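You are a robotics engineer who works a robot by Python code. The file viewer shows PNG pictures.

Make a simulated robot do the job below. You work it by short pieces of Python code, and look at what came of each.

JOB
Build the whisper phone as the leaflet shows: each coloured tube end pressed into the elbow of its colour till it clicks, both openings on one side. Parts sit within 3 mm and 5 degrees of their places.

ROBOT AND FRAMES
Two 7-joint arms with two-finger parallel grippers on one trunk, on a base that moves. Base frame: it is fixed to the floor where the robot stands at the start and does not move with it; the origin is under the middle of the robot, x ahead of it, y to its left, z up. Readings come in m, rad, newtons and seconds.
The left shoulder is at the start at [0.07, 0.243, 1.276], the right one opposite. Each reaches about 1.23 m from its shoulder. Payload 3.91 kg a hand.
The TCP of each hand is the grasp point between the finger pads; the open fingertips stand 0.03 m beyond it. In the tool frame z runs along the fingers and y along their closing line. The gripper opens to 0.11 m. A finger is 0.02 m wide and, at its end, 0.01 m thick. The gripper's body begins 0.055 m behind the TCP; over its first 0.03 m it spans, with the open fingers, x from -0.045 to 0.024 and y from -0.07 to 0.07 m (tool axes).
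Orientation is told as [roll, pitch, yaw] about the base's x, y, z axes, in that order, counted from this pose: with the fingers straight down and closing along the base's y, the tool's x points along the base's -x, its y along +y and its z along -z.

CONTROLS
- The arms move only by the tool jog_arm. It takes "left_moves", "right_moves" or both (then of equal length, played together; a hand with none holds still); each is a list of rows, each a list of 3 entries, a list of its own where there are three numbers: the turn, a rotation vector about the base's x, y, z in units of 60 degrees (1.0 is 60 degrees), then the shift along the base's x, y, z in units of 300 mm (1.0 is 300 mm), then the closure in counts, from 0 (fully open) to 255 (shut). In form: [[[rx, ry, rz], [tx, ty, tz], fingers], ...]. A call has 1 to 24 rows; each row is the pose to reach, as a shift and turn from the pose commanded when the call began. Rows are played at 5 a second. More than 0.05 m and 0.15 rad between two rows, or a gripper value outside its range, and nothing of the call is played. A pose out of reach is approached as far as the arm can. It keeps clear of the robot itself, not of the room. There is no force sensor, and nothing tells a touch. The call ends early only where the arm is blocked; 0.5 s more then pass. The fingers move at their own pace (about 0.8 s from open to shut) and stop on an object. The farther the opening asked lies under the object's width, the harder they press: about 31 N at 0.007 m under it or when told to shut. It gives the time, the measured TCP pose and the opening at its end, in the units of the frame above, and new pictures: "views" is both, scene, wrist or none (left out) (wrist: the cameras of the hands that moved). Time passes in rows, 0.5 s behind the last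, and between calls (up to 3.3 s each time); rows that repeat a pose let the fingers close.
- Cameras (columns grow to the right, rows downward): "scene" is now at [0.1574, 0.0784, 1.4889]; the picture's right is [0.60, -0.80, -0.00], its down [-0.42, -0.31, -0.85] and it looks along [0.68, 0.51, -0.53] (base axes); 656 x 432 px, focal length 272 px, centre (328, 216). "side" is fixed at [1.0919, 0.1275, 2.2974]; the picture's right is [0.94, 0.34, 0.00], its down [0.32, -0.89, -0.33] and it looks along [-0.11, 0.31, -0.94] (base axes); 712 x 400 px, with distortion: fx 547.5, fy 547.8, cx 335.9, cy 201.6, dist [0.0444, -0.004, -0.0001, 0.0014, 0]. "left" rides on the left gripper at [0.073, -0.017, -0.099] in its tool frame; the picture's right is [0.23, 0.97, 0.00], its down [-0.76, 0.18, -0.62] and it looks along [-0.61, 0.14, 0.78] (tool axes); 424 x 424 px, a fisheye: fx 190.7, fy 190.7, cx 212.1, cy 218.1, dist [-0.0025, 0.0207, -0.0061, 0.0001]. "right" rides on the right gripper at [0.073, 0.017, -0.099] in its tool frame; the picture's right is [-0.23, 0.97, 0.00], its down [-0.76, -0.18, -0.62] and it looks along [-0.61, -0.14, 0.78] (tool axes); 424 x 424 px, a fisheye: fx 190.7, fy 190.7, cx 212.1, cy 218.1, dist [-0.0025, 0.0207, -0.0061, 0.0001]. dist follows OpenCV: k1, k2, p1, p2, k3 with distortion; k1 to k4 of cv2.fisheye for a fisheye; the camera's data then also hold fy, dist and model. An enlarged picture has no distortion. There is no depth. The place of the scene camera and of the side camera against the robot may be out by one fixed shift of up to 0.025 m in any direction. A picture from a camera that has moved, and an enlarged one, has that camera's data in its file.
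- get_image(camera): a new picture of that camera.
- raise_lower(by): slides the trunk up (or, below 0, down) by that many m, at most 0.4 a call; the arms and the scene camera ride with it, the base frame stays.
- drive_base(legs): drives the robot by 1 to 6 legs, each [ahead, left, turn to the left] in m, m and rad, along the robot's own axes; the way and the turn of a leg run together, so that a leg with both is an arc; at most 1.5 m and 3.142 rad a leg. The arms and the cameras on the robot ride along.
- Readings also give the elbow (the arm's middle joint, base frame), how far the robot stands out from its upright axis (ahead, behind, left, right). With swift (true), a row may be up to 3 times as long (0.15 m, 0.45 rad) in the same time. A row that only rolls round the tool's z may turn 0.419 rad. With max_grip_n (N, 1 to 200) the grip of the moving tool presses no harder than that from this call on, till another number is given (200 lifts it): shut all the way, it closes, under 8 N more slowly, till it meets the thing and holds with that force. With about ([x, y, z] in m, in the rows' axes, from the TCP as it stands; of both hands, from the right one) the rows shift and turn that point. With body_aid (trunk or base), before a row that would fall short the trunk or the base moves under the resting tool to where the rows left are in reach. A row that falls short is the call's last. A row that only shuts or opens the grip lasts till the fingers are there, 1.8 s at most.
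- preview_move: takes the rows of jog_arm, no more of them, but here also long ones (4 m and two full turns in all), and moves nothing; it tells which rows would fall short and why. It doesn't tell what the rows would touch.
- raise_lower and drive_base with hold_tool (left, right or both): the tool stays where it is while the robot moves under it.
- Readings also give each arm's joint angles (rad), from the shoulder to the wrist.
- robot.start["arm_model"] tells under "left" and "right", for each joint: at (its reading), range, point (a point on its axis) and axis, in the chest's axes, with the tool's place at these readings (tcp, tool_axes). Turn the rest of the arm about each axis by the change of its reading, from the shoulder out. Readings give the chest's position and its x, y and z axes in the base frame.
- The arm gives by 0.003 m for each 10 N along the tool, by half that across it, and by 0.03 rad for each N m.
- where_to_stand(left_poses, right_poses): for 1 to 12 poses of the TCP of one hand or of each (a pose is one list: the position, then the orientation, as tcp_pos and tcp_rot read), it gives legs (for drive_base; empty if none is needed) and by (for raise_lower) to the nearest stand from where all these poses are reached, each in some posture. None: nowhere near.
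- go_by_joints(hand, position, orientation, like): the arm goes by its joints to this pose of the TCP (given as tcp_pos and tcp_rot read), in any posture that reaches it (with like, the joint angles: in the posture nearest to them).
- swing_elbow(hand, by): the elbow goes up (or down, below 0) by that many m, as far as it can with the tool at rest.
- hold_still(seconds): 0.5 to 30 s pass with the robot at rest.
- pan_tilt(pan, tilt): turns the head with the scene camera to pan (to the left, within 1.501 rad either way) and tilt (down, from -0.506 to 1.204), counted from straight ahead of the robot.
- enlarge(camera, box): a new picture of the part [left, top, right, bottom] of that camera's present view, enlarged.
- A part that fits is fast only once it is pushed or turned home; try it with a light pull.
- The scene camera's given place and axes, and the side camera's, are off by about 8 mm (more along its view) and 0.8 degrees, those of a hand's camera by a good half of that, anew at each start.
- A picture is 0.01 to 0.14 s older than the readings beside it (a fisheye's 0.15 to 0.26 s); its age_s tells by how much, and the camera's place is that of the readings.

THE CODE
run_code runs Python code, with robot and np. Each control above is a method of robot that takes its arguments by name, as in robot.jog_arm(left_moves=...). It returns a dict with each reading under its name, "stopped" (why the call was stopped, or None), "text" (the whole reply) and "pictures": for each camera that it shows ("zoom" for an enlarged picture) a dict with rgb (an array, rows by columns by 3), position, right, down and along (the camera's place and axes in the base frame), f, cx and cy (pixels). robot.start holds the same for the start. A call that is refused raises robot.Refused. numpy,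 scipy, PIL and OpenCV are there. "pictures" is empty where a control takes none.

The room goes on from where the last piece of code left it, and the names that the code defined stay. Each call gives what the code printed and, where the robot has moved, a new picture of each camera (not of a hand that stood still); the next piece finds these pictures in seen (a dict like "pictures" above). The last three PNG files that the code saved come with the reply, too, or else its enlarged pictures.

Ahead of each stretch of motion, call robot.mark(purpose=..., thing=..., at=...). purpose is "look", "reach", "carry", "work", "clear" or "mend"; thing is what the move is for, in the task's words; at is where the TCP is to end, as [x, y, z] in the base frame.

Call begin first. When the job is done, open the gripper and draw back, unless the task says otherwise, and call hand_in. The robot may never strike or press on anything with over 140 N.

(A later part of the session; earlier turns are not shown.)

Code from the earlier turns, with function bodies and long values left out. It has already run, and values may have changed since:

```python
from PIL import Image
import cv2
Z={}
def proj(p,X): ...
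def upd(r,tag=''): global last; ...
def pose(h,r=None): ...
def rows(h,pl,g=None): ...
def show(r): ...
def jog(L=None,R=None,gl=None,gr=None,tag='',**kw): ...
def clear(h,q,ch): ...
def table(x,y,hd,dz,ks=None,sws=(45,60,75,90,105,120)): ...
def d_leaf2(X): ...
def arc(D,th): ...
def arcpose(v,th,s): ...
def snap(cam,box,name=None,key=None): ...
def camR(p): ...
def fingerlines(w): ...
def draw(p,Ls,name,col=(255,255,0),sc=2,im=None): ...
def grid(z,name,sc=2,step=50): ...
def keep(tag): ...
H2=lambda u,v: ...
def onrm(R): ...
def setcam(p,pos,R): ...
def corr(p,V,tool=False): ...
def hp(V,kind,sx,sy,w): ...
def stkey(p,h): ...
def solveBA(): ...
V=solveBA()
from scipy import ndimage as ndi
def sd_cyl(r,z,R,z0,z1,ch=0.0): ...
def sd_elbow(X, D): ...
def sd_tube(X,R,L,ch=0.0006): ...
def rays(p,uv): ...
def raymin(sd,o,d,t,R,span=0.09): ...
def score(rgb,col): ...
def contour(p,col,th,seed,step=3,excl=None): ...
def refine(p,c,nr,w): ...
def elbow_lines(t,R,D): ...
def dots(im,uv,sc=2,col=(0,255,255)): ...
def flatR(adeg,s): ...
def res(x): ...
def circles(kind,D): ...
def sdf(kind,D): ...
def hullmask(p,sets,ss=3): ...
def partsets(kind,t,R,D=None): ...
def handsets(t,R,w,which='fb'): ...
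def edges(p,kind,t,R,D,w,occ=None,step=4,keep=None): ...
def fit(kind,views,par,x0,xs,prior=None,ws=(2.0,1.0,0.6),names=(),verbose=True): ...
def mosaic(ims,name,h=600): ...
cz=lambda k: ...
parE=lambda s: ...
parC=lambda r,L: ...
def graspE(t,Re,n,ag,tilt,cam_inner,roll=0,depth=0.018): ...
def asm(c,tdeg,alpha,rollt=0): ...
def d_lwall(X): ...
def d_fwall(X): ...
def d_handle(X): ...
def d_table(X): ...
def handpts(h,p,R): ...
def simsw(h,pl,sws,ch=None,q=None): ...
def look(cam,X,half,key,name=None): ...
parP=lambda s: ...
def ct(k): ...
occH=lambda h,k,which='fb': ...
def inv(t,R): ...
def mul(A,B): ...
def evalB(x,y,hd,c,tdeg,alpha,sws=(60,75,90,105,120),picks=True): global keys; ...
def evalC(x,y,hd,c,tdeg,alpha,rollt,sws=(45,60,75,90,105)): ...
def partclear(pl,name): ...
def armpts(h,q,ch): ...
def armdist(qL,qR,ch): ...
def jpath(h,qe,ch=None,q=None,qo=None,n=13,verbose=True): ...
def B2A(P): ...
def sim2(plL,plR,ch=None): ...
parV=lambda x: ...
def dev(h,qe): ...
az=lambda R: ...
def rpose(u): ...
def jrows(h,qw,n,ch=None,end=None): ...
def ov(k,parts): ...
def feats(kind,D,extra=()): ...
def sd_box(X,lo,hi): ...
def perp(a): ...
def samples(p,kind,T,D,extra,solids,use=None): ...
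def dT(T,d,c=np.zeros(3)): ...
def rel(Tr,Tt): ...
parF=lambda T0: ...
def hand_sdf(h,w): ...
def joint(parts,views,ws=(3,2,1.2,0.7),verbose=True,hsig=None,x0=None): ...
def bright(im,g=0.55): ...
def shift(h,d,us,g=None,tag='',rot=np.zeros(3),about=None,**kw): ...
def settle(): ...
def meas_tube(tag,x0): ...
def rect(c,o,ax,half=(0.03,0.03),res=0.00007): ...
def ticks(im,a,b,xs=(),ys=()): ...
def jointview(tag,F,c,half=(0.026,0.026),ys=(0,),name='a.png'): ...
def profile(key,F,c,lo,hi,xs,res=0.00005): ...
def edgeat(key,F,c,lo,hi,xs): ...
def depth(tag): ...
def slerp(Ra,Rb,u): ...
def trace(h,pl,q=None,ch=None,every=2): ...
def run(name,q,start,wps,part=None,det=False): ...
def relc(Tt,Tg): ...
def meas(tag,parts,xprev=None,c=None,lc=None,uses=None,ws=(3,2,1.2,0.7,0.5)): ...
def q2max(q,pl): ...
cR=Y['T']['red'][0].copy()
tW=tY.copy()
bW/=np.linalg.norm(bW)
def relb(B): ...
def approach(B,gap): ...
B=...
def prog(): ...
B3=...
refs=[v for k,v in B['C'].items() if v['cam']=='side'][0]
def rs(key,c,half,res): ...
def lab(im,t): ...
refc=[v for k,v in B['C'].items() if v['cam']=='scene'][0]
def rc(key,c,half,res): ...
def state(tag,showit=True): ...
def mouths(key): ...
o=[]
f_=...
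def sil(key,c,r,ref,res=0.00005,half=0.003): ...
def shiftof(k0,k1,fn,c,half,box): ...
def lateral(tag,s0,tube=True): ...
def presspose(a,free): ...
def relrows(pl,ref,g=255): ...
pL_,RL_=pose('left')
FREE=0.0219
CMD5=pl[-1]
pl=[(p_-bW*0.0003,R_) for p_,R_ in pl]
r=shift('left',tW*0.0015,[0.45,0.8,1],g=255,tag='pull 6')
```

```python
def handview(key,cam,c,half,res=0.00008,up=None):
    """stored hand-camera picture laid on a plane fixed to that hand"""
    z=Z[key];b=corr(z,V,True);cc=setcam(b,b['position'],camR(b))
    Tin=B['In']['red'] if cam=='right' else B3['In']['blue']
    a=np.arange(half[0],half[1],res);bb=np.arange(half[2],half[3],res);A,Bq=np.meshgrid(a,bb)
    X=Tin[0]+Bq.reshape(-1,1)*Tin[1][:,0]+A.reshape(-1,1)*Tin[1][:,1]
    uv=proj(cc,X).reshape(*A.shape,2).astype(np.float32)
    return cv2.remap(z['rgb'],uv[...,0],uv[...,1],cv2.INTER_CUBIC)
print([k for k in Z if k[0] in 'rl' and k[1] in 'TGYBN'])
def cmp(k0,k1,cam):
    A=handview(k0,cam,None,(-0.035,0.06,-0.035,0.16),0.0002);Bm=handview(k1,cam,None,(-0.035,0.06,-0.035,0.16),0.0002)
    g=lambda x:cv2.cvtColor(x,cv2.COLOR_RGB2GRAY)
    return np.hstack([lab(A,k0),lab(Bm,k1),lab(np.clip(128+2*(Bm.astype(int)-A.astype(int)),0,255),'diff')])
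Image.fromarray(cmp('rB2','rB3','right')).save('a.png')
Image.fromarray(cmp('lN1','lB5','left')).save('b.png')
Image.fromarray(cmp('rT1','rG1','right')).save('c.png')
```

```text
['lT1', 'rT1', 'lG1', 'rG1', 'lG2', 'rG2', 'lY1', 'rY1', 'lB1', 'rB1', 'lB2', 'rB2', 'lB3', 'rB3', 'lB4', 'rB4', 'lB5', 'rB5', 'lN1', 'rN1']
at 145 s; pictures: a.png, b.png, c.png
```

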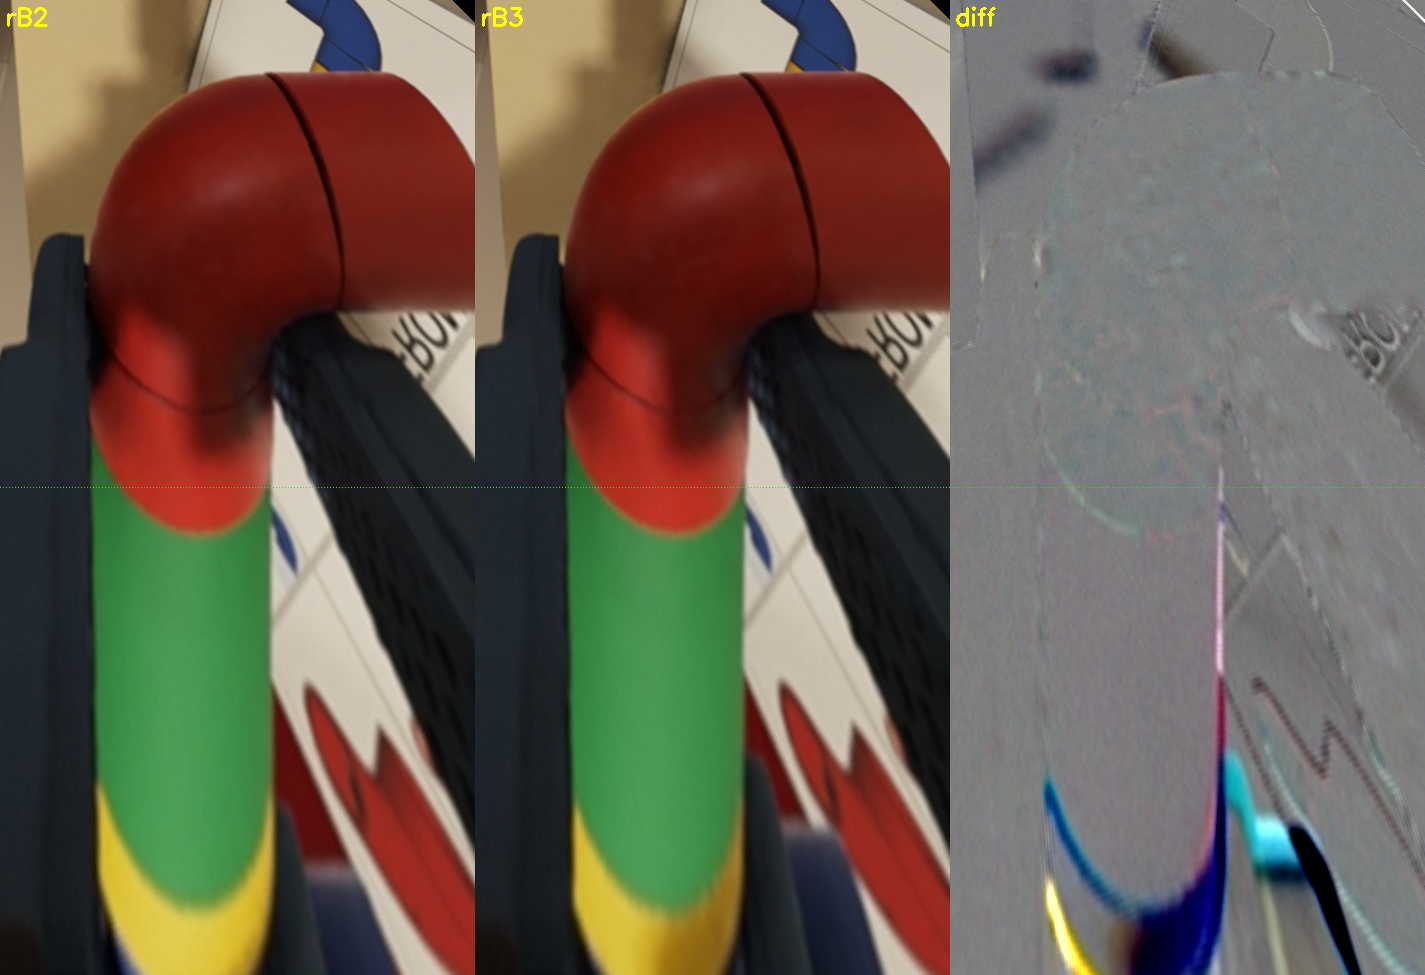

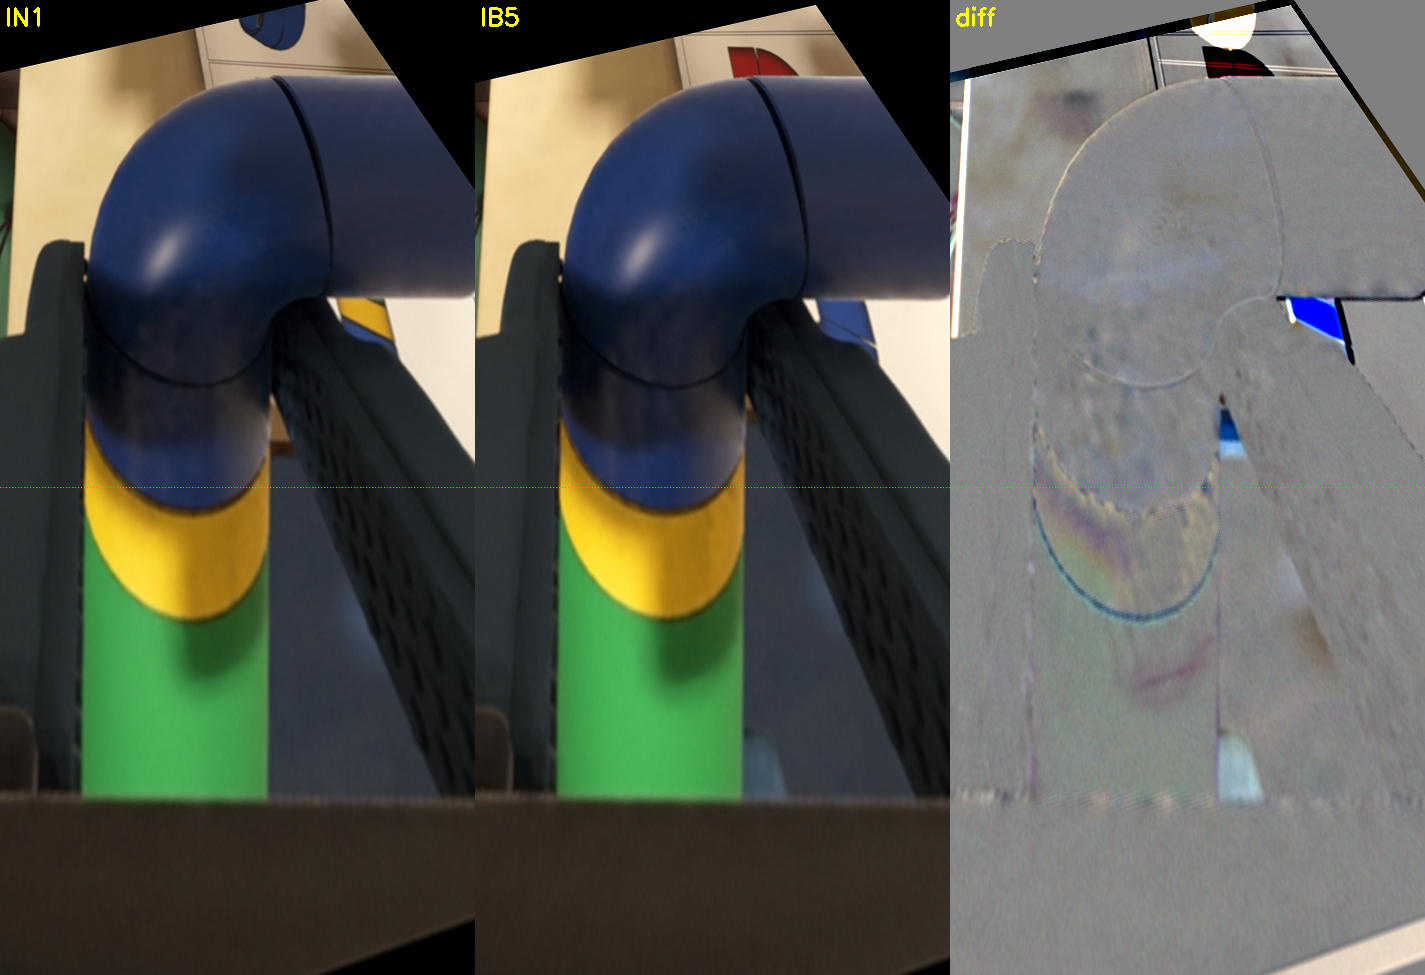

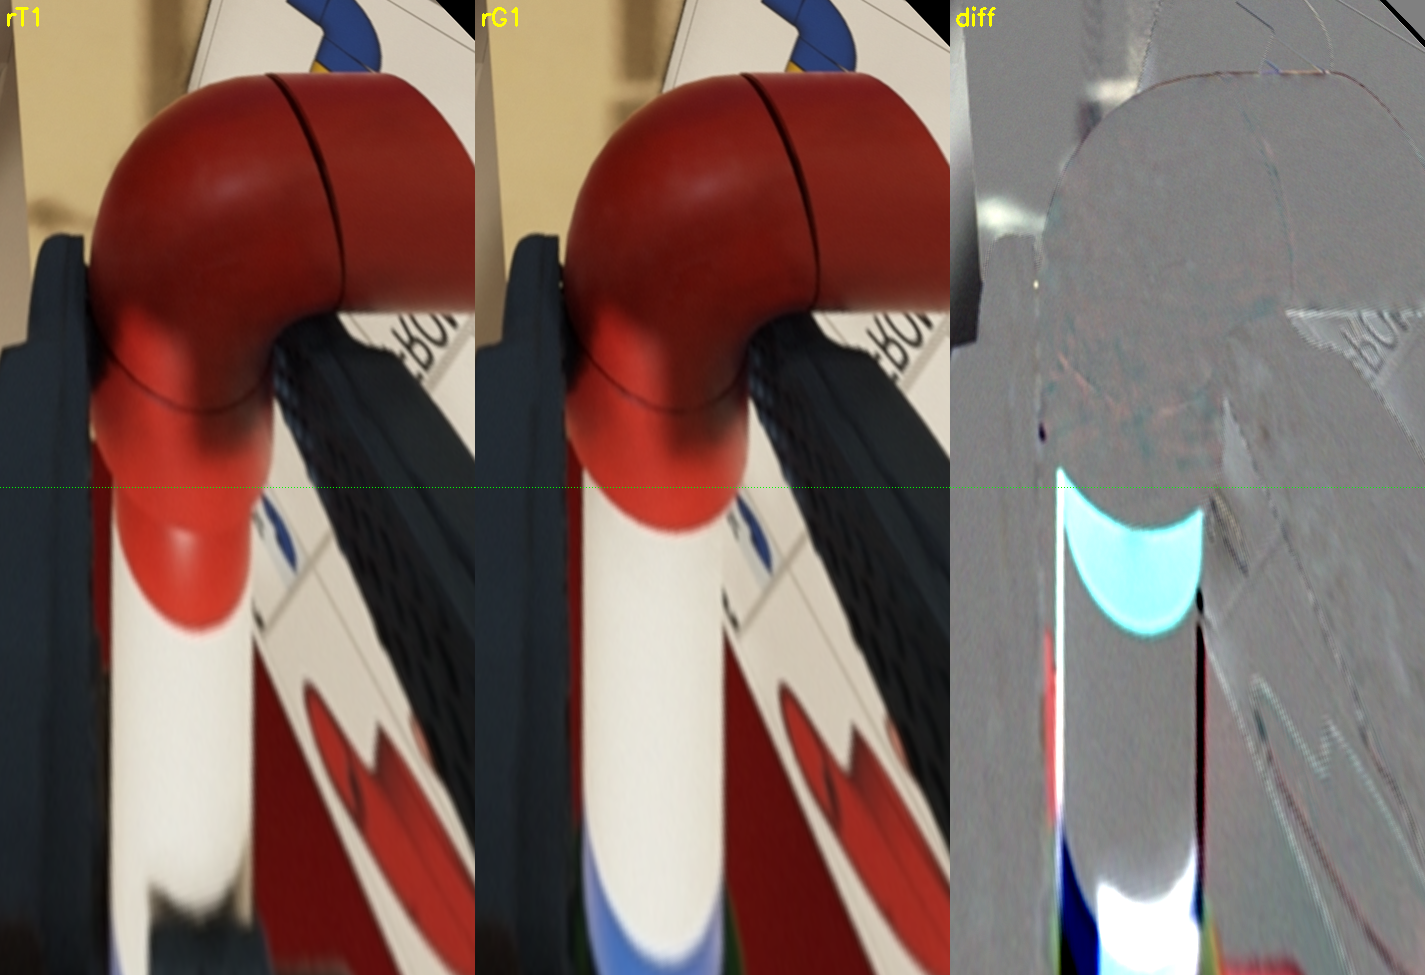

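```python
pL_,RL_=pose('left')
pl=[(pL_+tW*a_*1e-3+bW*0.0002,RL_) for a_ in (3,8,14,18.5,20.3,18.5,14,9,4.5,1.5,-0.45,-0.45)]
robot.mark(purpose='mend',thing='red tube end afresh into the red elbow, gently',at=pl[-1][0].tolist())
r=jog(L=pl,gl=255,tag='gentle 1'); prog()
lateral('Q1',0.001,tube=False); state('Q1s'); mouths('cQ1s')
```

```text
stopped: None clock 147.8
left [0.9921, 0.3779, 0.9744] [-0.003, 0.053, -1.464] w 0.0351 q [-0.143  0.948 -0.454  2.398  0.681 -1.709 -0.84 ] elb [0.5703, 0.6358, 1.1465] sw 65.2
right [1.0049, 0.2699, 0.9426] [-0.002, -0.591, 1.694] w 0.0354 q [ 1.669 -0.218 -2.536  2.098  0.047 -0.651  1.874] elb [1.2865, 0.0204, 1.5005] sw 134.4
base [0.6879, -0.0319, 0.252] chest [0.6925, -0.0212, 1.4773] [-0.922, 0.018]
left along 22.94 b 1.45 n -4.19 | right along -0.38 b 0.77 n -0.85 | closed up 23.32 rot L [-0.2909  0.0269  0.2324] rot R [-0.0802  0.1818  0.1851]
right hand side [-0.1  -0.15  1.  ] scene [-0.5  0.   1. ]
s tube nan green -0.85 -0.94 (socket at -0.65) tilt -0.18 deg
c tube nan green -0.73 -0.77 (socket at -0.25) tilt -0.08 deg
Q1s right fingers at 14.23 14.18 mm
cQ1s red mouth 39.65 green 40.60 ring 102.65 blue mouth 121.55  -> mouth to mouth 81.90
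at 148 s; pictures: scene, side, a.png
```

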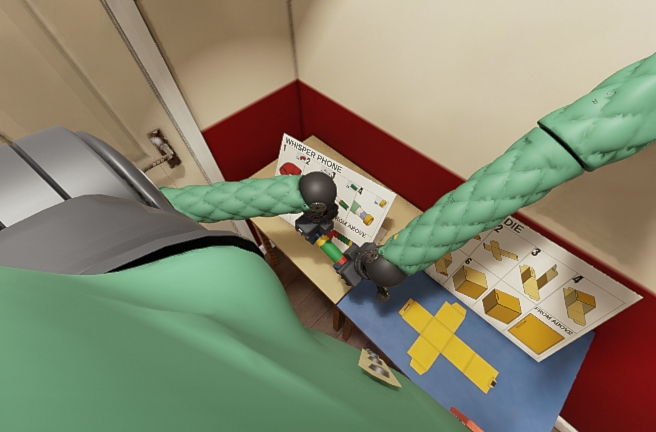

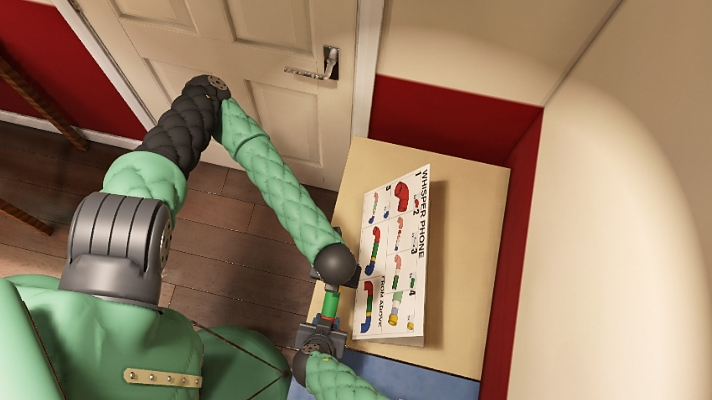

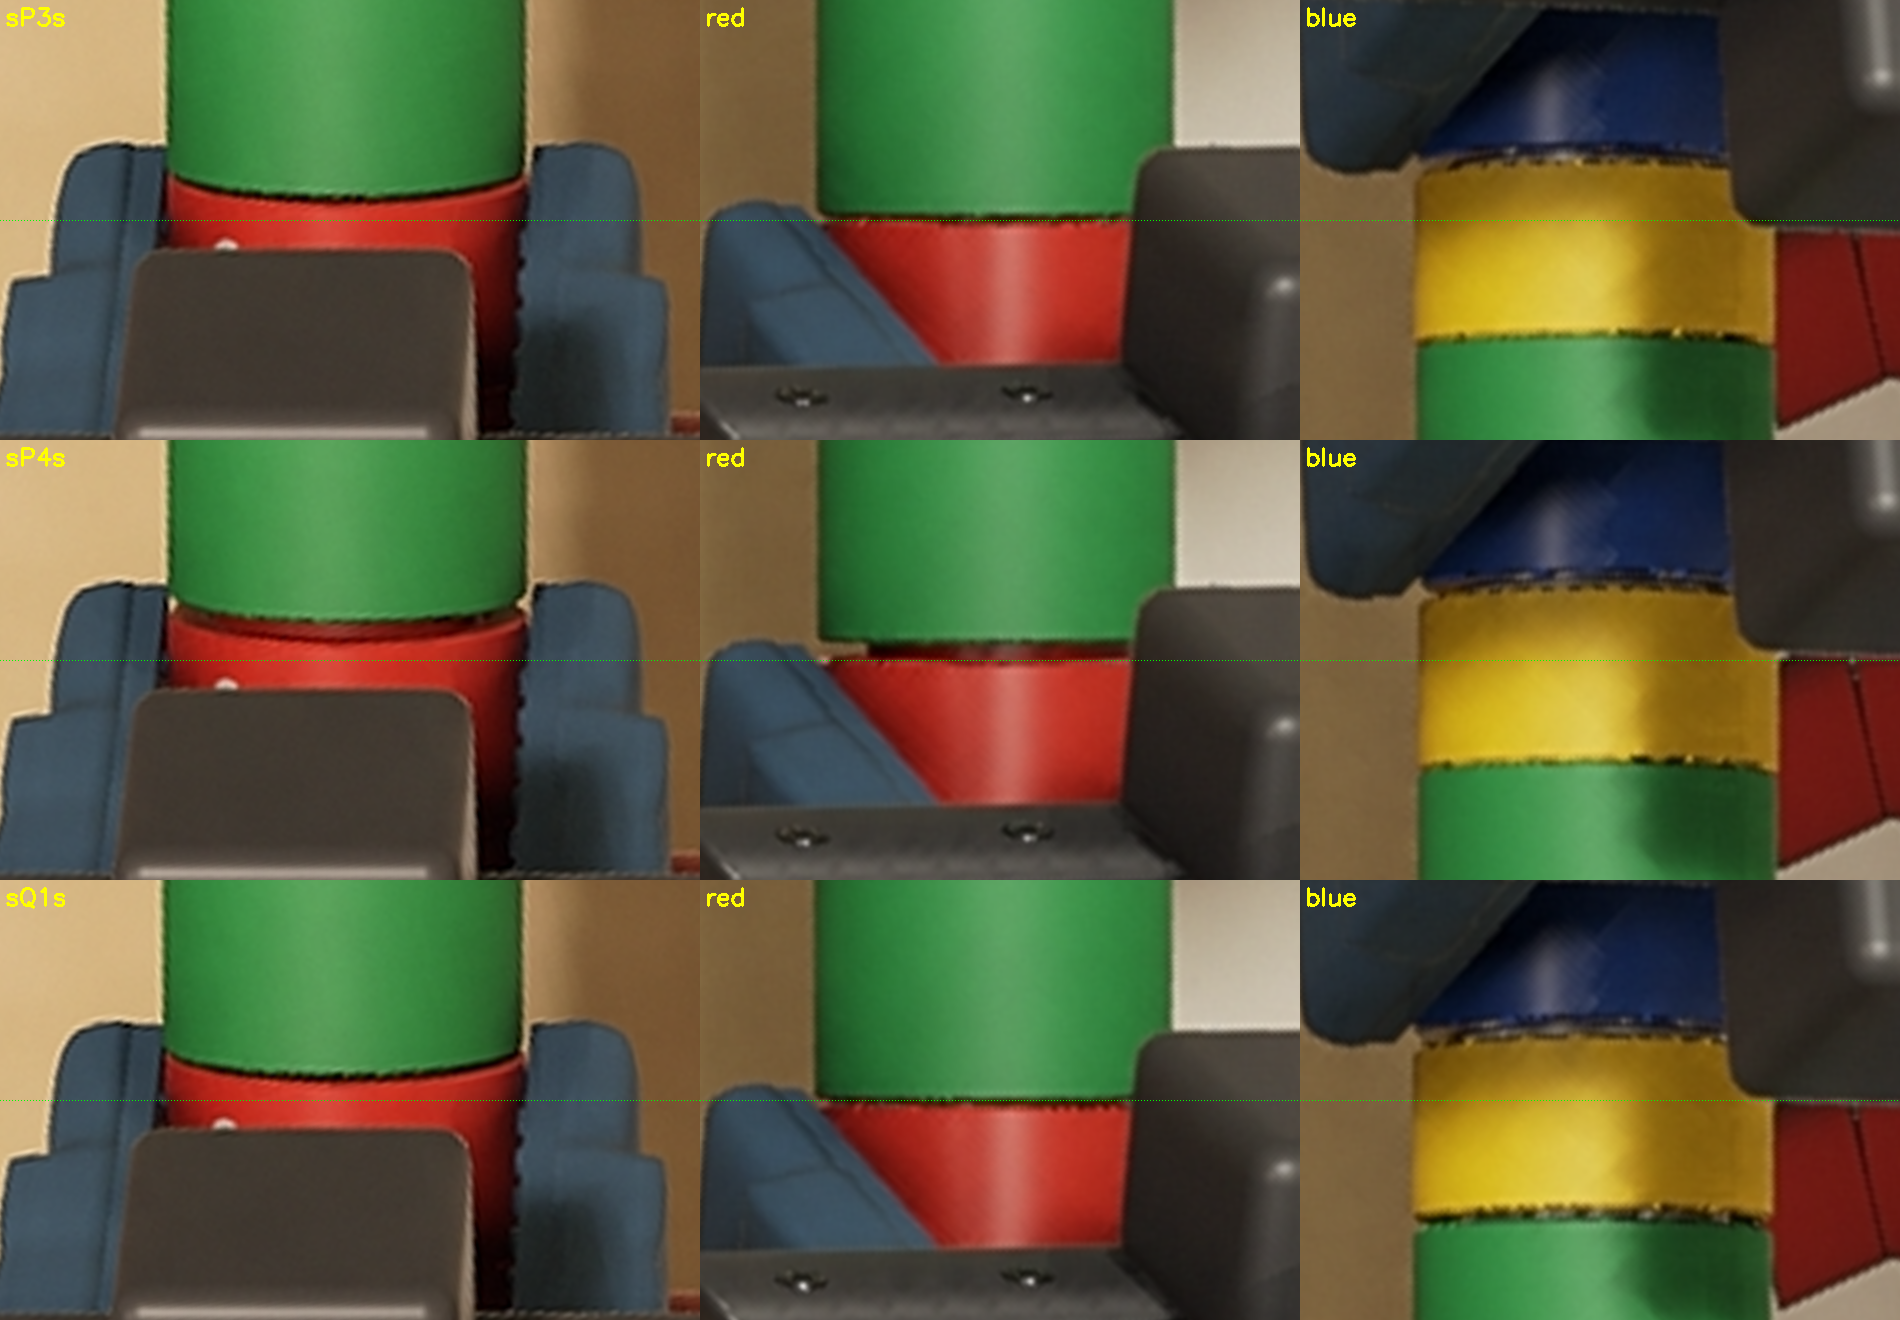

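```python
def fing(key):
    im=rs(key,cR+tW*0.035,(0.035,0.022),0.0001).astype(float);out=[]
    for x0,x1 in ((95,150),(545,595)):
        p=im[:,x0:x1,0].mean(1); g=-ndi.gaussian_filter1d(p,2,order=1); g[:80]=0;g[260:]=0; i=g.argmax(); w=np.maximum(g-0.5*g[i],0)*(np.abs(np.arange(len(g))-i)<10); out.append((w*np.arange(len(g))).sum()/w.sum()*0.1)
    return np.mean(out)
for i in range(6):
    look('side',cR+tW*0.06,0.07,'tmp'); print('side age',Z['tmp'].get('age_s'),'fingers %.2f'%fing('tmp'))
for i in range(6):
    look('scene',cR+tW*0.085,0.06,'tmpc'); print(Z['tmpc'].get('age_s'),end=' '); mouths('tmpc')
r=robot.get_image(camera='side'); print(r['text']); print({k:v for k,v in r.items() if k not in('pictures','text')})
```

```text
side age 0.099 fingers 14.20
side age 0.099 fingers 14.20
side age 0.099 fingers 14.20
side age 0.099 fingers 14.20
side age 0.099 fingers 14.21
side age 0.099 fingers 14.21
0.045 tmpc red mouth 39.65 green 40.60 ring 102.65 blue mouth 121.60  -> mouth to mouth 81.95
0.045 tmpc red mouth 39.65 green 40.60 ring 102.65 blue mouth 121.55  -> mouth to mouth 81.90
0.045 tmpc red mouth 39.65 green 40.60 ring 102.65 blue mouth 121.60  -> mouth to mouth 81.95
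0.045 tmpc red mouth 39.65 green 40.60 ring 102.65 blue mouth 121.60  -> mouth to mouth 81.95
0.045 tmpc red mouth 39.65 green 40.60 ring 102.65 blue mouth 121.60  -> mouth to mouth 81.95
0.045 tmpc red mouth 39.65 green 40.60 ring 102.65 blue mouth 121.55  -> mouth to mouth 81.90
taken
{'stopped': None, 'taken': ''}
at 148 s; pictures: 528_zoom.png, 530_zoom.png, 532_zoom.png
```

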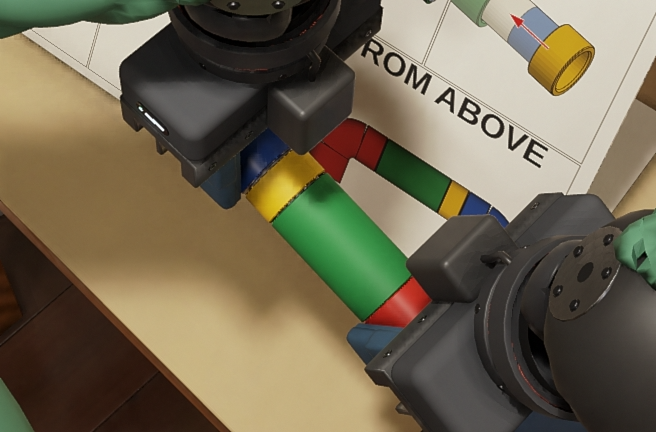

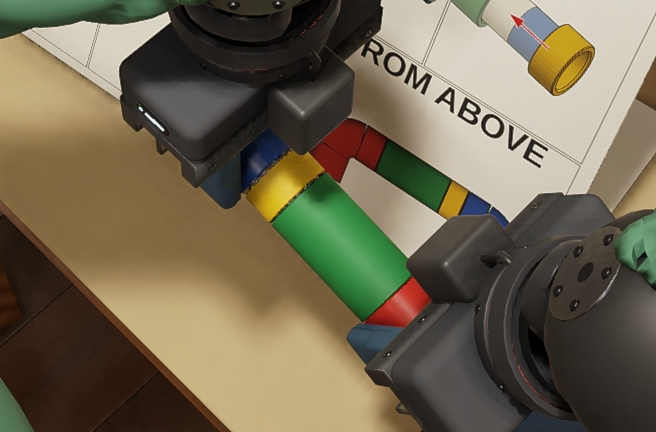

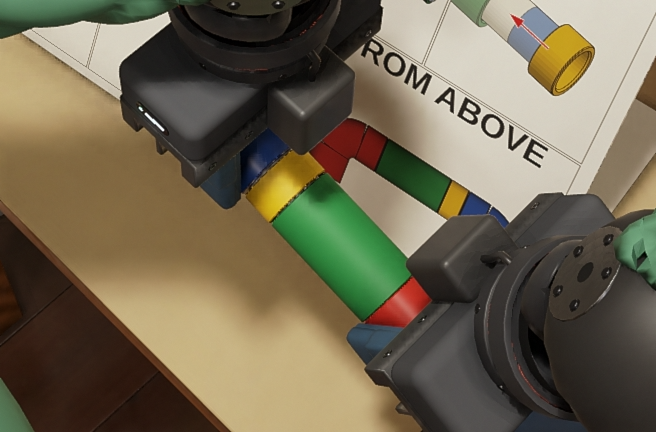

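```python
import matplotlib
o=[]
for k,s1 in (('cB3j',0.1215),('cP3s',0.120),('cP4s',0.1212),('cQ1s',0.1203),('cM1',0.121)):
    f_=lambda im:np.clip((im/255.)**0.6*270,0,255)
    o.append(lab(f_(rc(k,cR+tW*s1,(0.021,0.004),0.00003)),k))
Image.fromarray(np.vstack(o)).save('a.png')
o=[]
for k,s1 in (('cP3s',0.103),('cP4s',0.1042),('cQ1s',0.103),('cM1',0.1025)):
    o.append(lab(f_(rc(k,cR+tW*s1,(0.021,0.004),0.00003)),k))
Image.fromarray(np.vstack(o)).save('b.png')
```

```text
Traceback (most recent call last):
  File "code129", line 1, in <module>
    import matplotlib
ModuleNotFoundError: No module named 'matplotlib'
at 148 s; pictures: none, as the robot has not moved
```

```python
o=[]
f_=lambda im:np.clip((im/255.)**0.6*270,0,255)
for k,s1 in (('cB3j',0.1215),('cP3s',0.120),('cP4s',0.1212),('cQ1s',0.1203),('cM1',0.121)):
    o.append(lab(f_(rc(k,cR+tW*s1,(0.021,0.004),0.00003)),k))
Image.fromarray(np.vstack(o)).save('a.png')
o=[]
for k,s1 in (('cP3s',0.103),('cP4s',0.1042),('cQ1s',0.103),('cM1',0.1025)):
    o.append(lab(f_(rc(k,cR+tW*s1,(0.021,0.004),0.00003)),k))
Image.fromarray(np.vstack(o)).save('b.png')
```

```text
at 148 s; pictures: a.png, b.png
```

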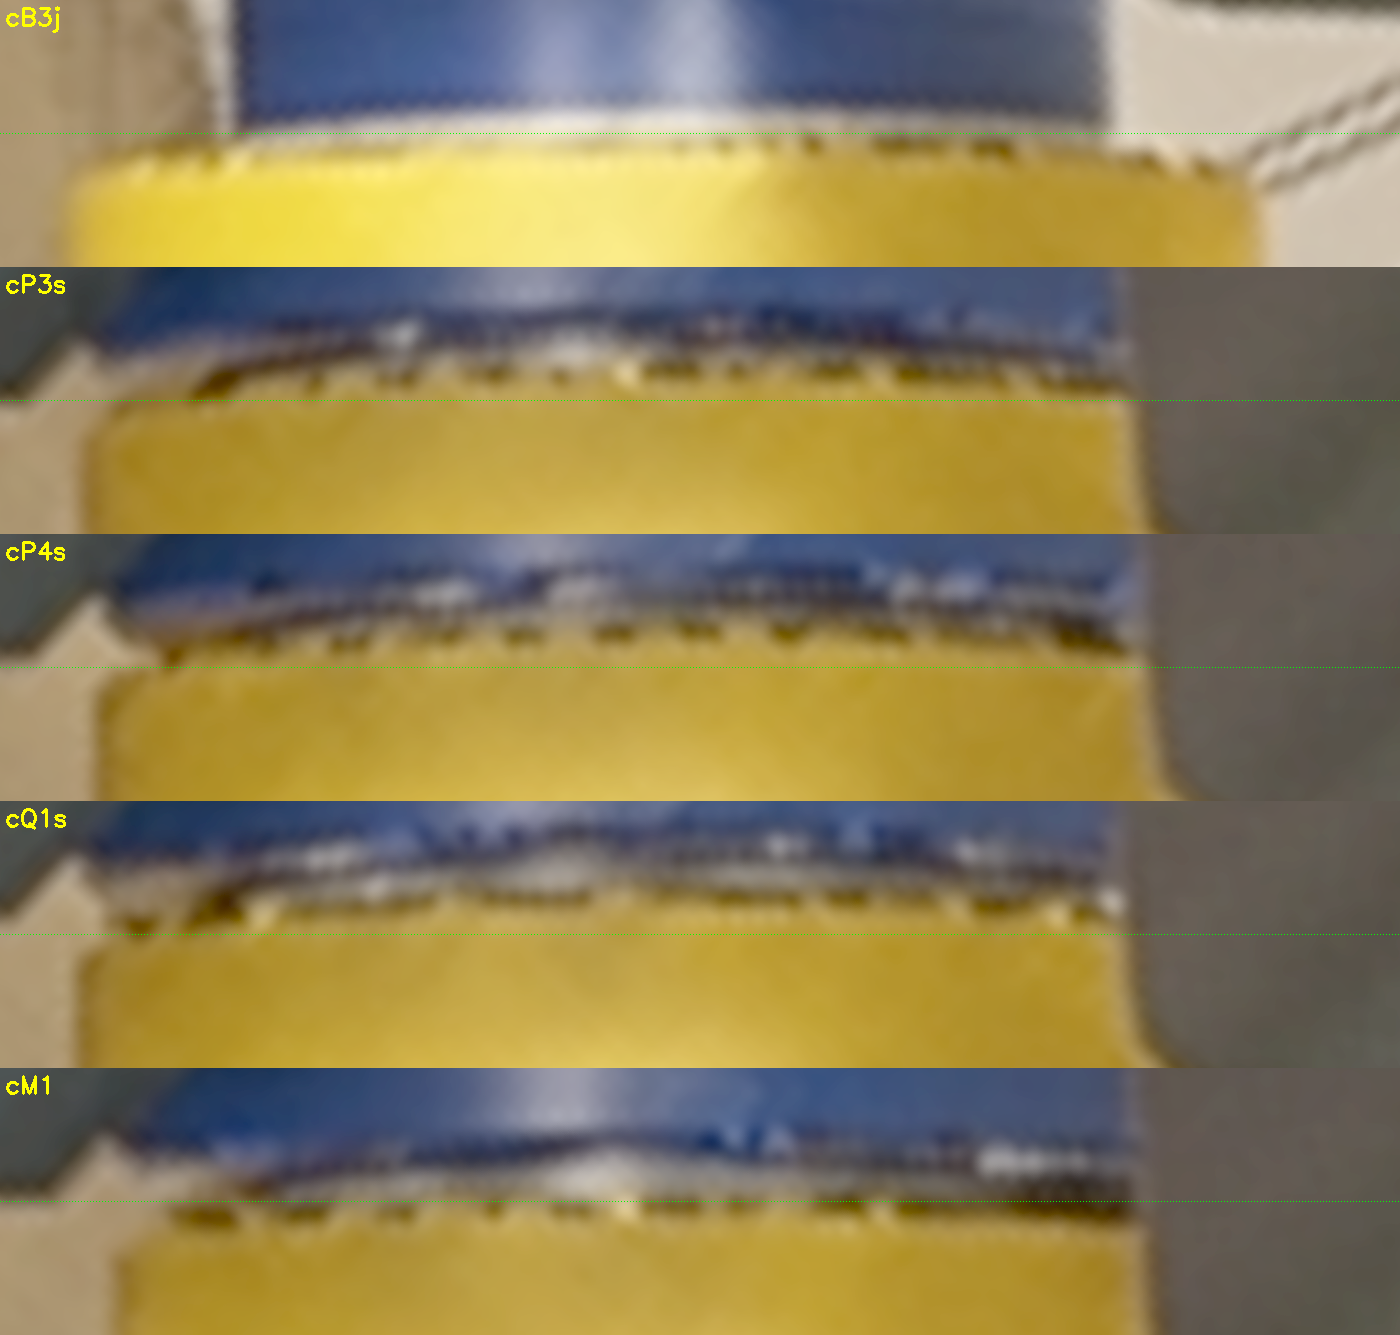

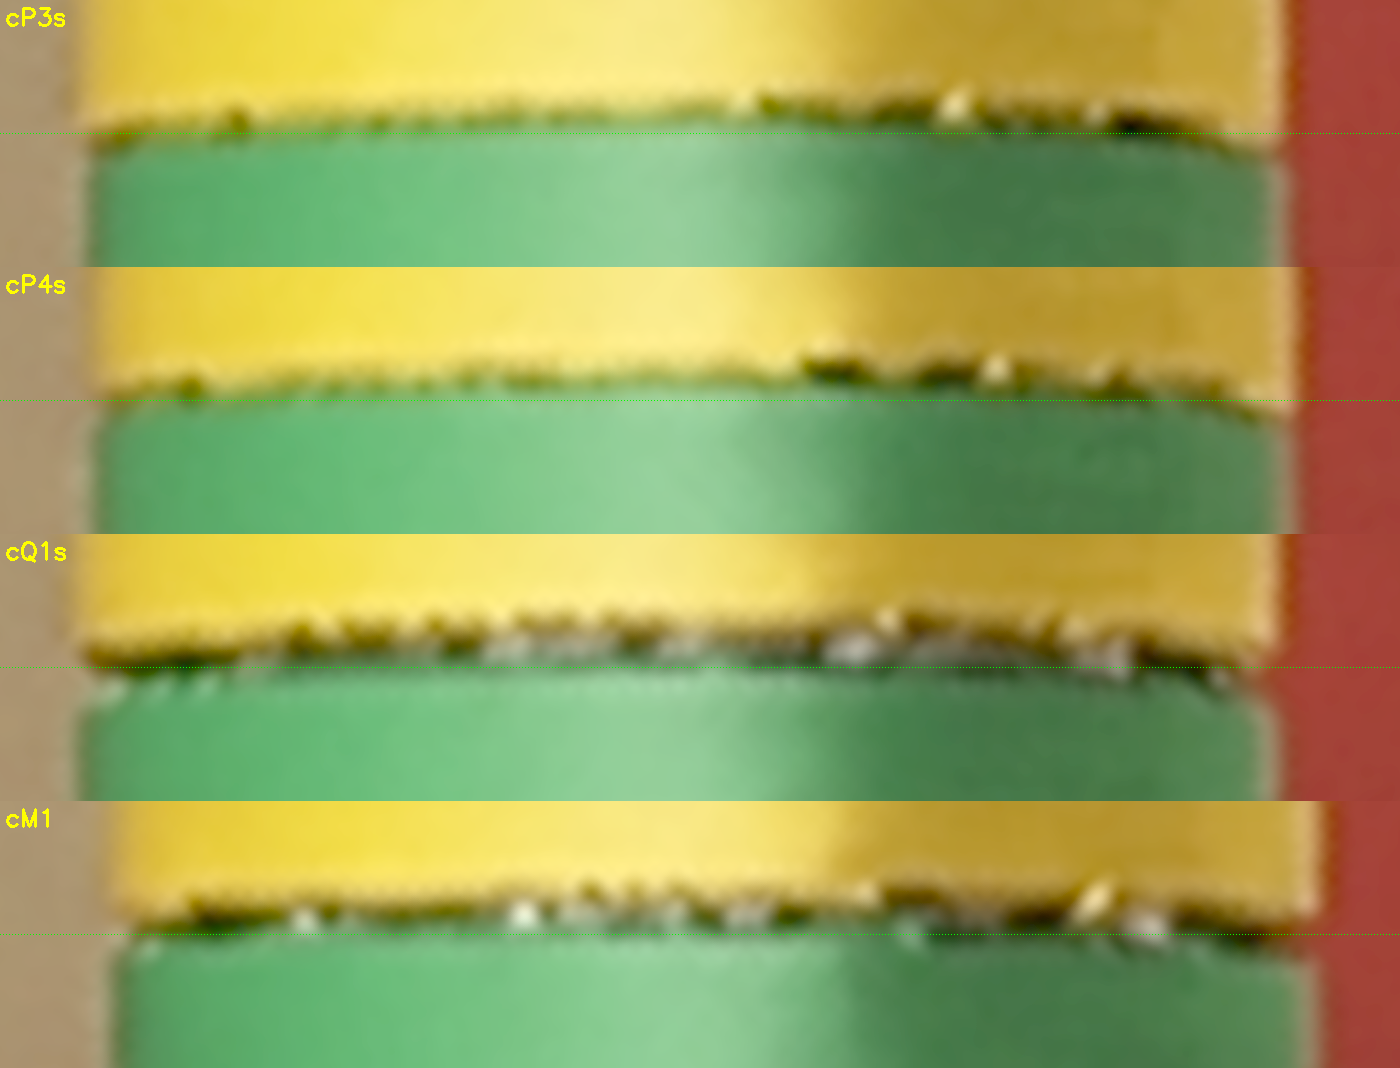

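```python
def prof(key,lo,hi,xs,r,res=0.00005):
    s,p=profile(key,B,cR,lo,hi,[(x,r) for x in xs],res=res);return s*1e3,p
def edge(key,c,xs,r,ch=None,half=0.002):
    s,p=prof(key,c*1e-3-half,c*1e-3+half,xs,r);p=p if ch is None else p@np.array(ch)[:,None]
    g=np.linalg.norm(ndi.gaussian_filter1d(p,5,axis=0,order=1),axis=1);i=g.argmax();w=np.maximum(g-0.5*g[i],0)*(np.abs(s-s[i])<0.9);return (s*w).sum()/w.sum()
xs=np.linspace(-0.007,0.0,15);xb=np.linspace(-0.0115,-0.009,5)
# hand-fixed references by template matching: right finger (red elbow side), left finger (blue side)
def axial(k0,k1,c0,c1,box,half=(0.04,0.016)):
    A=rc(k0,cR+tW*c0,half,0.00005).astype(np.float32);Bm=rc(k1,cR+tW*c1,half,0.00005).astype(np.float32)
    x0,y0,x1,y1=box;res=cv2.matchTemplate(Bm,A[y0:y1,x0:x1],cv2.TM_CCOEFF_NORMED);y,x=np.unravel_index(res.argmax(),res.shape)
    return (c1-c0)*1e3-(y-y0)*0.05,(x-x0)*0.05,res.max()
Image.fromarray(np.vstack([rc('cP1s',cR+tW*0.036,(0.04,0.016),0.00005),rc('cP1s',cR+tW*0.145,(0.04,0.016),0.00005)])).save('a.png')
print('T1 tip',edge('cT1',45.5,xs,0.012,[0,1,0]),'band',edge('cT1',145.5,xb,0.01335,half=0.003))
print('P1 tip',edge('cP1s',42.7,xs,0.012,[0,1,0],half=0.001))
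for k,c in (('cd1',120),('cd2',117.5),('cd3',122.5),('cG1',121.5),('cB2',121.5)):
    print(k,'band',round(edge(k,c,xb,0.01335,half=0.003),2))
```

```text
T1 tip 44.17214810786007 band 144.13819508873092
P1 tip 42.75101427551046
cd1 band 119.36
cd2 band 116.47
cd3 band 121.75
cG1 band 120.7
cB2 band 121.2
at 148 s; pictures: a.png
```

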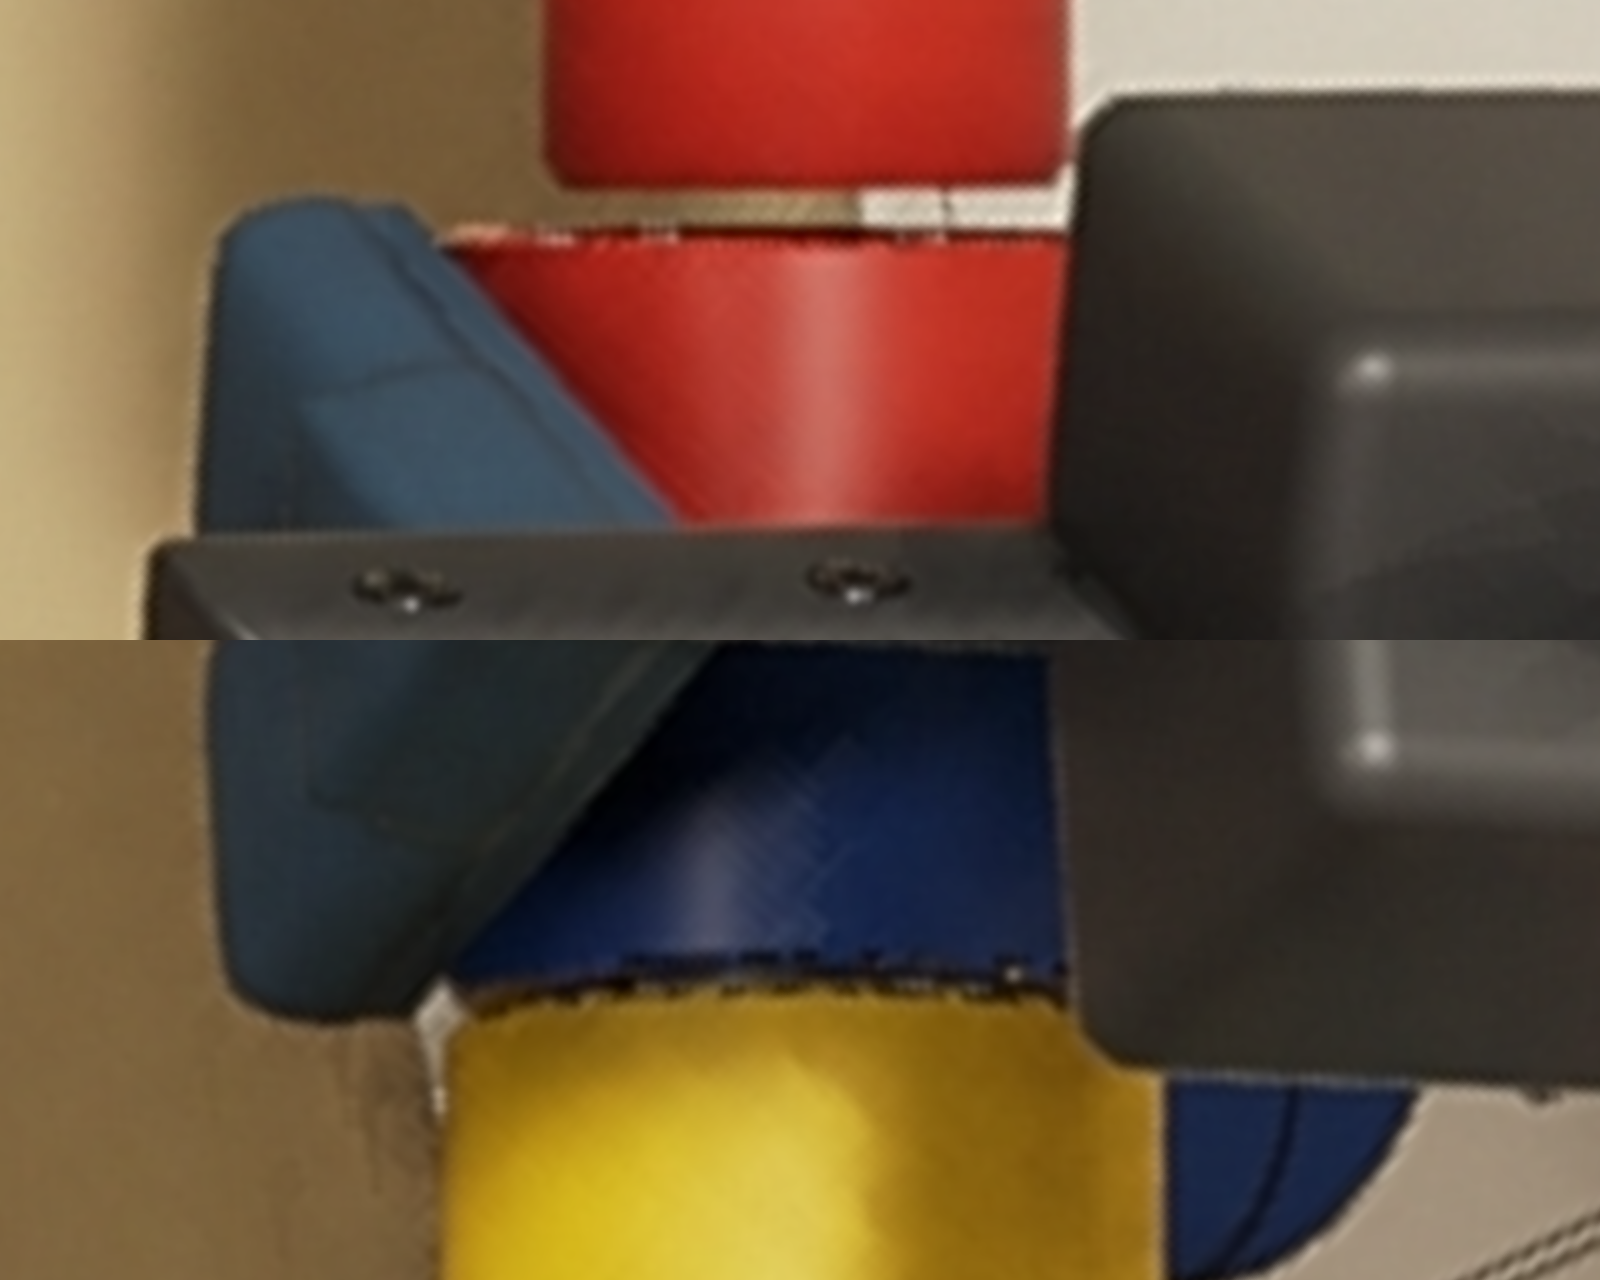

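```python
def redref(k):
    d,dx,q=axial('cP1s',k,0.036,0.034,(190,150,600,500)); return d
def bluemouth(k,c):
    P=[]
    for x in np.linspace(-0.009,0.011,41):
        s,p=prof(k,c*1e-3-0.004,c*1e-3+0.004,[x],0.018); v=p[:,2]-p[:,0]; P.append(v/np.median(v[s>c+2]))
    P=ndi.gaussian_filter1d(np.median(P,0),2); i=np.where(P<0.75)[0][-1]; return s[i]+(0.75-P[i])/(P[i+1]-P[i])*0.05
L1=144.138-44.172
for k,c in (('cd1',120),('cd2',117.5),('cd3',122.5),('cG1',121.5),('cB2',121.5)):
    print(k,'tip - finger %.2f'%(edge(k,c,xb,0.01335,half=0.003)-L1-redref(k)), 'finger %.2f'%redref(k))
b1=bluemouth('cP1s',143.6);L2=b1-42.751;print('tip to blue mouth',L2)
for k,c in (('cB4',117),('cM0',125),('cM1',121.7),('cM2',119.4),('cM4',115.6),('cN4s',118.3),('cN6s',115.6),('cN7s',121.4),('cN8s',122.1),('cP2s',116.2),('cP3s',121.2),('cP4s',122.3),('cQ1s',121.5)):
    b=bluemouth(k,c);print(k,'blue %.2f finger %.2f  tip - finger %.2f'%(b,redref(k),b-L2-redref(k)))
```

```text
cd1 tip - finger 21.24 finger -1.85
cd2 tip - finger 21.06 finger -4.55
cd3 tip - finger 21.14 finger 0.65
cG1 tip - finger 21.29 finger -0.55
cB2 tip - finger 21.28 finger -0.05
tip to blue mouth 100.74266728909211
cB4 blue 117.09 finger -4.50  tip - finger 20.85
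cM0 blue 124.83 finger 0.25  tip - finger 23.84
cM1 blue 121.62 finger -1.10  tip - finger 21.98
cM2 blue 119.33 finger -2.40  tip - finger 20.99
cM4 blue 115.54 finger -5.95  tip - finger 20.75
cN4s blue 118.35 finger -3.00  tip - finger 20.60
cN6s blue 115.62 finger -5.70  tip - finger 20.58
cN7s blue 121.48 finger -0.05  tip - finger 20.79
cN8s blue 122.28 finger 0.10  tip - finger 21.44
cP2s blue 116.23 finger -5.20  tip - finger 20.69
cP3s blue 121.35 finger -0.40  tip - finger 21.01
cP4s blue 122.88 finger -0.25  tip - finger 22.39
cQ1s blue 122.13 finger -0.75  tip - finger 22.14
at 148 s; pictures: none, as the robot has not moved
```

```python
for nm,ref,fn,box,hf in (('s',refs,rs,(60,230,330,600),(0.035,0.022)),('c',refc,rc,(180,250,420,600),(0.04,0.022))):
    for k,ss in (('T1',(54,155)),('T4',(50,70)),('d1',(50,130)),('d3',(50,130)),('G1',(52,130)),('G2',(52,130)),('G3',(130,)),('Y1',(130,)),('Y2',(132,)),('B1',(130,)),('B2',(130,)),('B3',(125,))):
        key=nm+k
        if key not in Z: continue
        f=shiftof(nm+'Y2',key,fn,cR+tW*0.035,hf,box)
        print(key,'hand',np.round(f,2),[ (s_,sil(key,cR+tW*s_*1e-3,0.01335,ref,half=0.002)[0].round(2)) for s_ in ss])
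o=[lab(rc(k,cR+tW*0.095,(0.022,0.06),0.00015),k) for k in ('cT1','cd1','cd3','cG1','cY1','cB2','cB3')]
o2=[lab(rs(k,cR+tW*0.095,(0.022,0.06),0.00015),k) for k in ('sT1','sT2','sT4','sG1','sY1','sB2','sB3')]
Image.fromarray(np.hstack(o)).save('a.png');Image.fromarray(np.hstack(o2)).save('b.png')
```

```text
sT1 hand [ 0.05 -0.35  0.99] [(54, array([-12.93,  13.65])), (155, array([-12.13,  13.04]))]
sT4 hand [-0.2  -1.15  0.99] [(50, array([-13.65,  12.46])), (70, array([-14.06,  11.71]))]
sG1 hand [ 0.2  -0.25  0.9 ] [(52, array([-13.29,  12.8 ])), (130, array([-14.01,  12.55]))]
sG2 hand [ 0.25 -0.3   0.9 ] [(52, array([-13.22,  12.86])), (130, array([-13.95,  12.61]))]
sG3 hand [0.15 0.2  1.  ] [(130, array([-13.93,  12.64]))]
sY1 hand [ 0.15 -0.3   0.93] [(130, array([-13.95,  12.63]))]
sY2 hand [0. 0. 1.] [(132, array([-14.29,  12.4 ]))]
sB1 hand [ 0.3 -0.2  0.7] [(130, array([-13.8 ,  12.74]))]
sB2 hand [ 0.25 -0.25  0.7 ] [(130, array([-13.43,   8.87]))]
sB3 hand [ 0.15 -0.25  0.71] [(125, array([-17.62,   8.93]))]
cT1 hand [ 0.05 -0.2   0.94] [(54, array([-12.03,  14.33])), (155, array([-15.55,  14.43]))]
cT4 hand [-0.25 -1.3   0.96] [(50, array([-13.45,  12.93])), (70, array([-13.52,  11.82]))]
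cd1 hand [-0.1   1.15  0.96] [(50, array([-13.33,  11.97])), (130, array([-13.79,  11.39]))]
cd3 hand [-0.25 -1.3   0.96] [(50, array([-13.43,  11.97])), (130, array([-13.89,   9.99]))]
cG1 hand [-0.05 -0.1   0.95] [(52, array([-13.14,  13.43])), (130, array([-13.01,  13.87]))]
cG2 hand [0.05 0.05 0.96] [(52, array([-13.09,  12.34])), (130, array([-12.96,  13.9 ]))]
cG3 hand [0.   0.1  0.99] [(130, array([-13.16,  12.77]))]
cY1 hand [ 0.55 -0.6   1.  ] [(130, array([-12.29,  14.39]))]
cY2 hand [0. 0. 1.] [(132, array([-13.26,  15.27]))]
cB1 hand [-0.1  -0.9   0.98] [(130, array([-13.02,  13.63]))]
cB2 hand [-0.1  -1.    0.98] [(130, array([-13.03,  13.58]))]
cB3 hand [-0.1  -1.05  0.98] [(125, array([-14.11,  12.17]))]
at 148 s; pictures: none, as the robot has not moved
```

```python
def depthnow(tag,c):
    state(tag);b=bluemouth('c'+tag,c);f=redref('c'+tag);print('blue %.2f finger %.2f tip - finger %.2f (first click: 21.28)'%(b,f,b-L2-f))
robot.mark(purpose='work',thing='light pull to check the click',at=(pose('left')[0]+tW*0.0005).tolist())
r=shift('left',tW*0.0008,[0.5,1,1],g=255,tag='pull 7'); prog()
lateral('Q2',0.001,tube=False); depthnow('Q2s',122.5)
```

```text
stopped: None clock 148.5
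left [0.9903, 0.3778, 0.9758] [-0.003, 0.053, -1.465] w 0.0351 q [-0.143  0.948 -0.452  2.398  0.682 -1.707 -0.841] elb [0.5674, 0.6376, 1.1489] sw 65.2
right [1.0049, 0.2704, 0.9428] [-0.004, -0.591, 1.694] w 0.0354 q [ 1.669 -0.216 -2.534  2.098  0.045 -0.651  1.874] elb [1.2865, 0.0204, 1.5005] sw 134.3
base [0.6879, -0.0319, 0.252] chest [0.6925, -0.0212, 1.4773] [-0.922, 0.018]
left along 22.43 b -0.35 n -2.88 | right along -0.91 b 0.83 n -0.80 | closed up 23.34 rot L [-0.2909  0.0271  0.1751] rot R [-0.0685  0.0874  0.1212]
right hand side [ 0.1 -0.3  1. ] scene [-0.45 -0.6   0.99]
s tube nan green -0.46 -0.46 (socket at -0.45) tilt 0.00 deg
c tube nan green -0.53 -0.54 (socket at -0.20) tilt -0.02 deg
Q2s right fingers at 14.01 13.97 mm
blue 122.90 finger -0.20 tip - finger 22.36 (first click: 21.28)
at 149 s; pictures: scene, side, a.png
```

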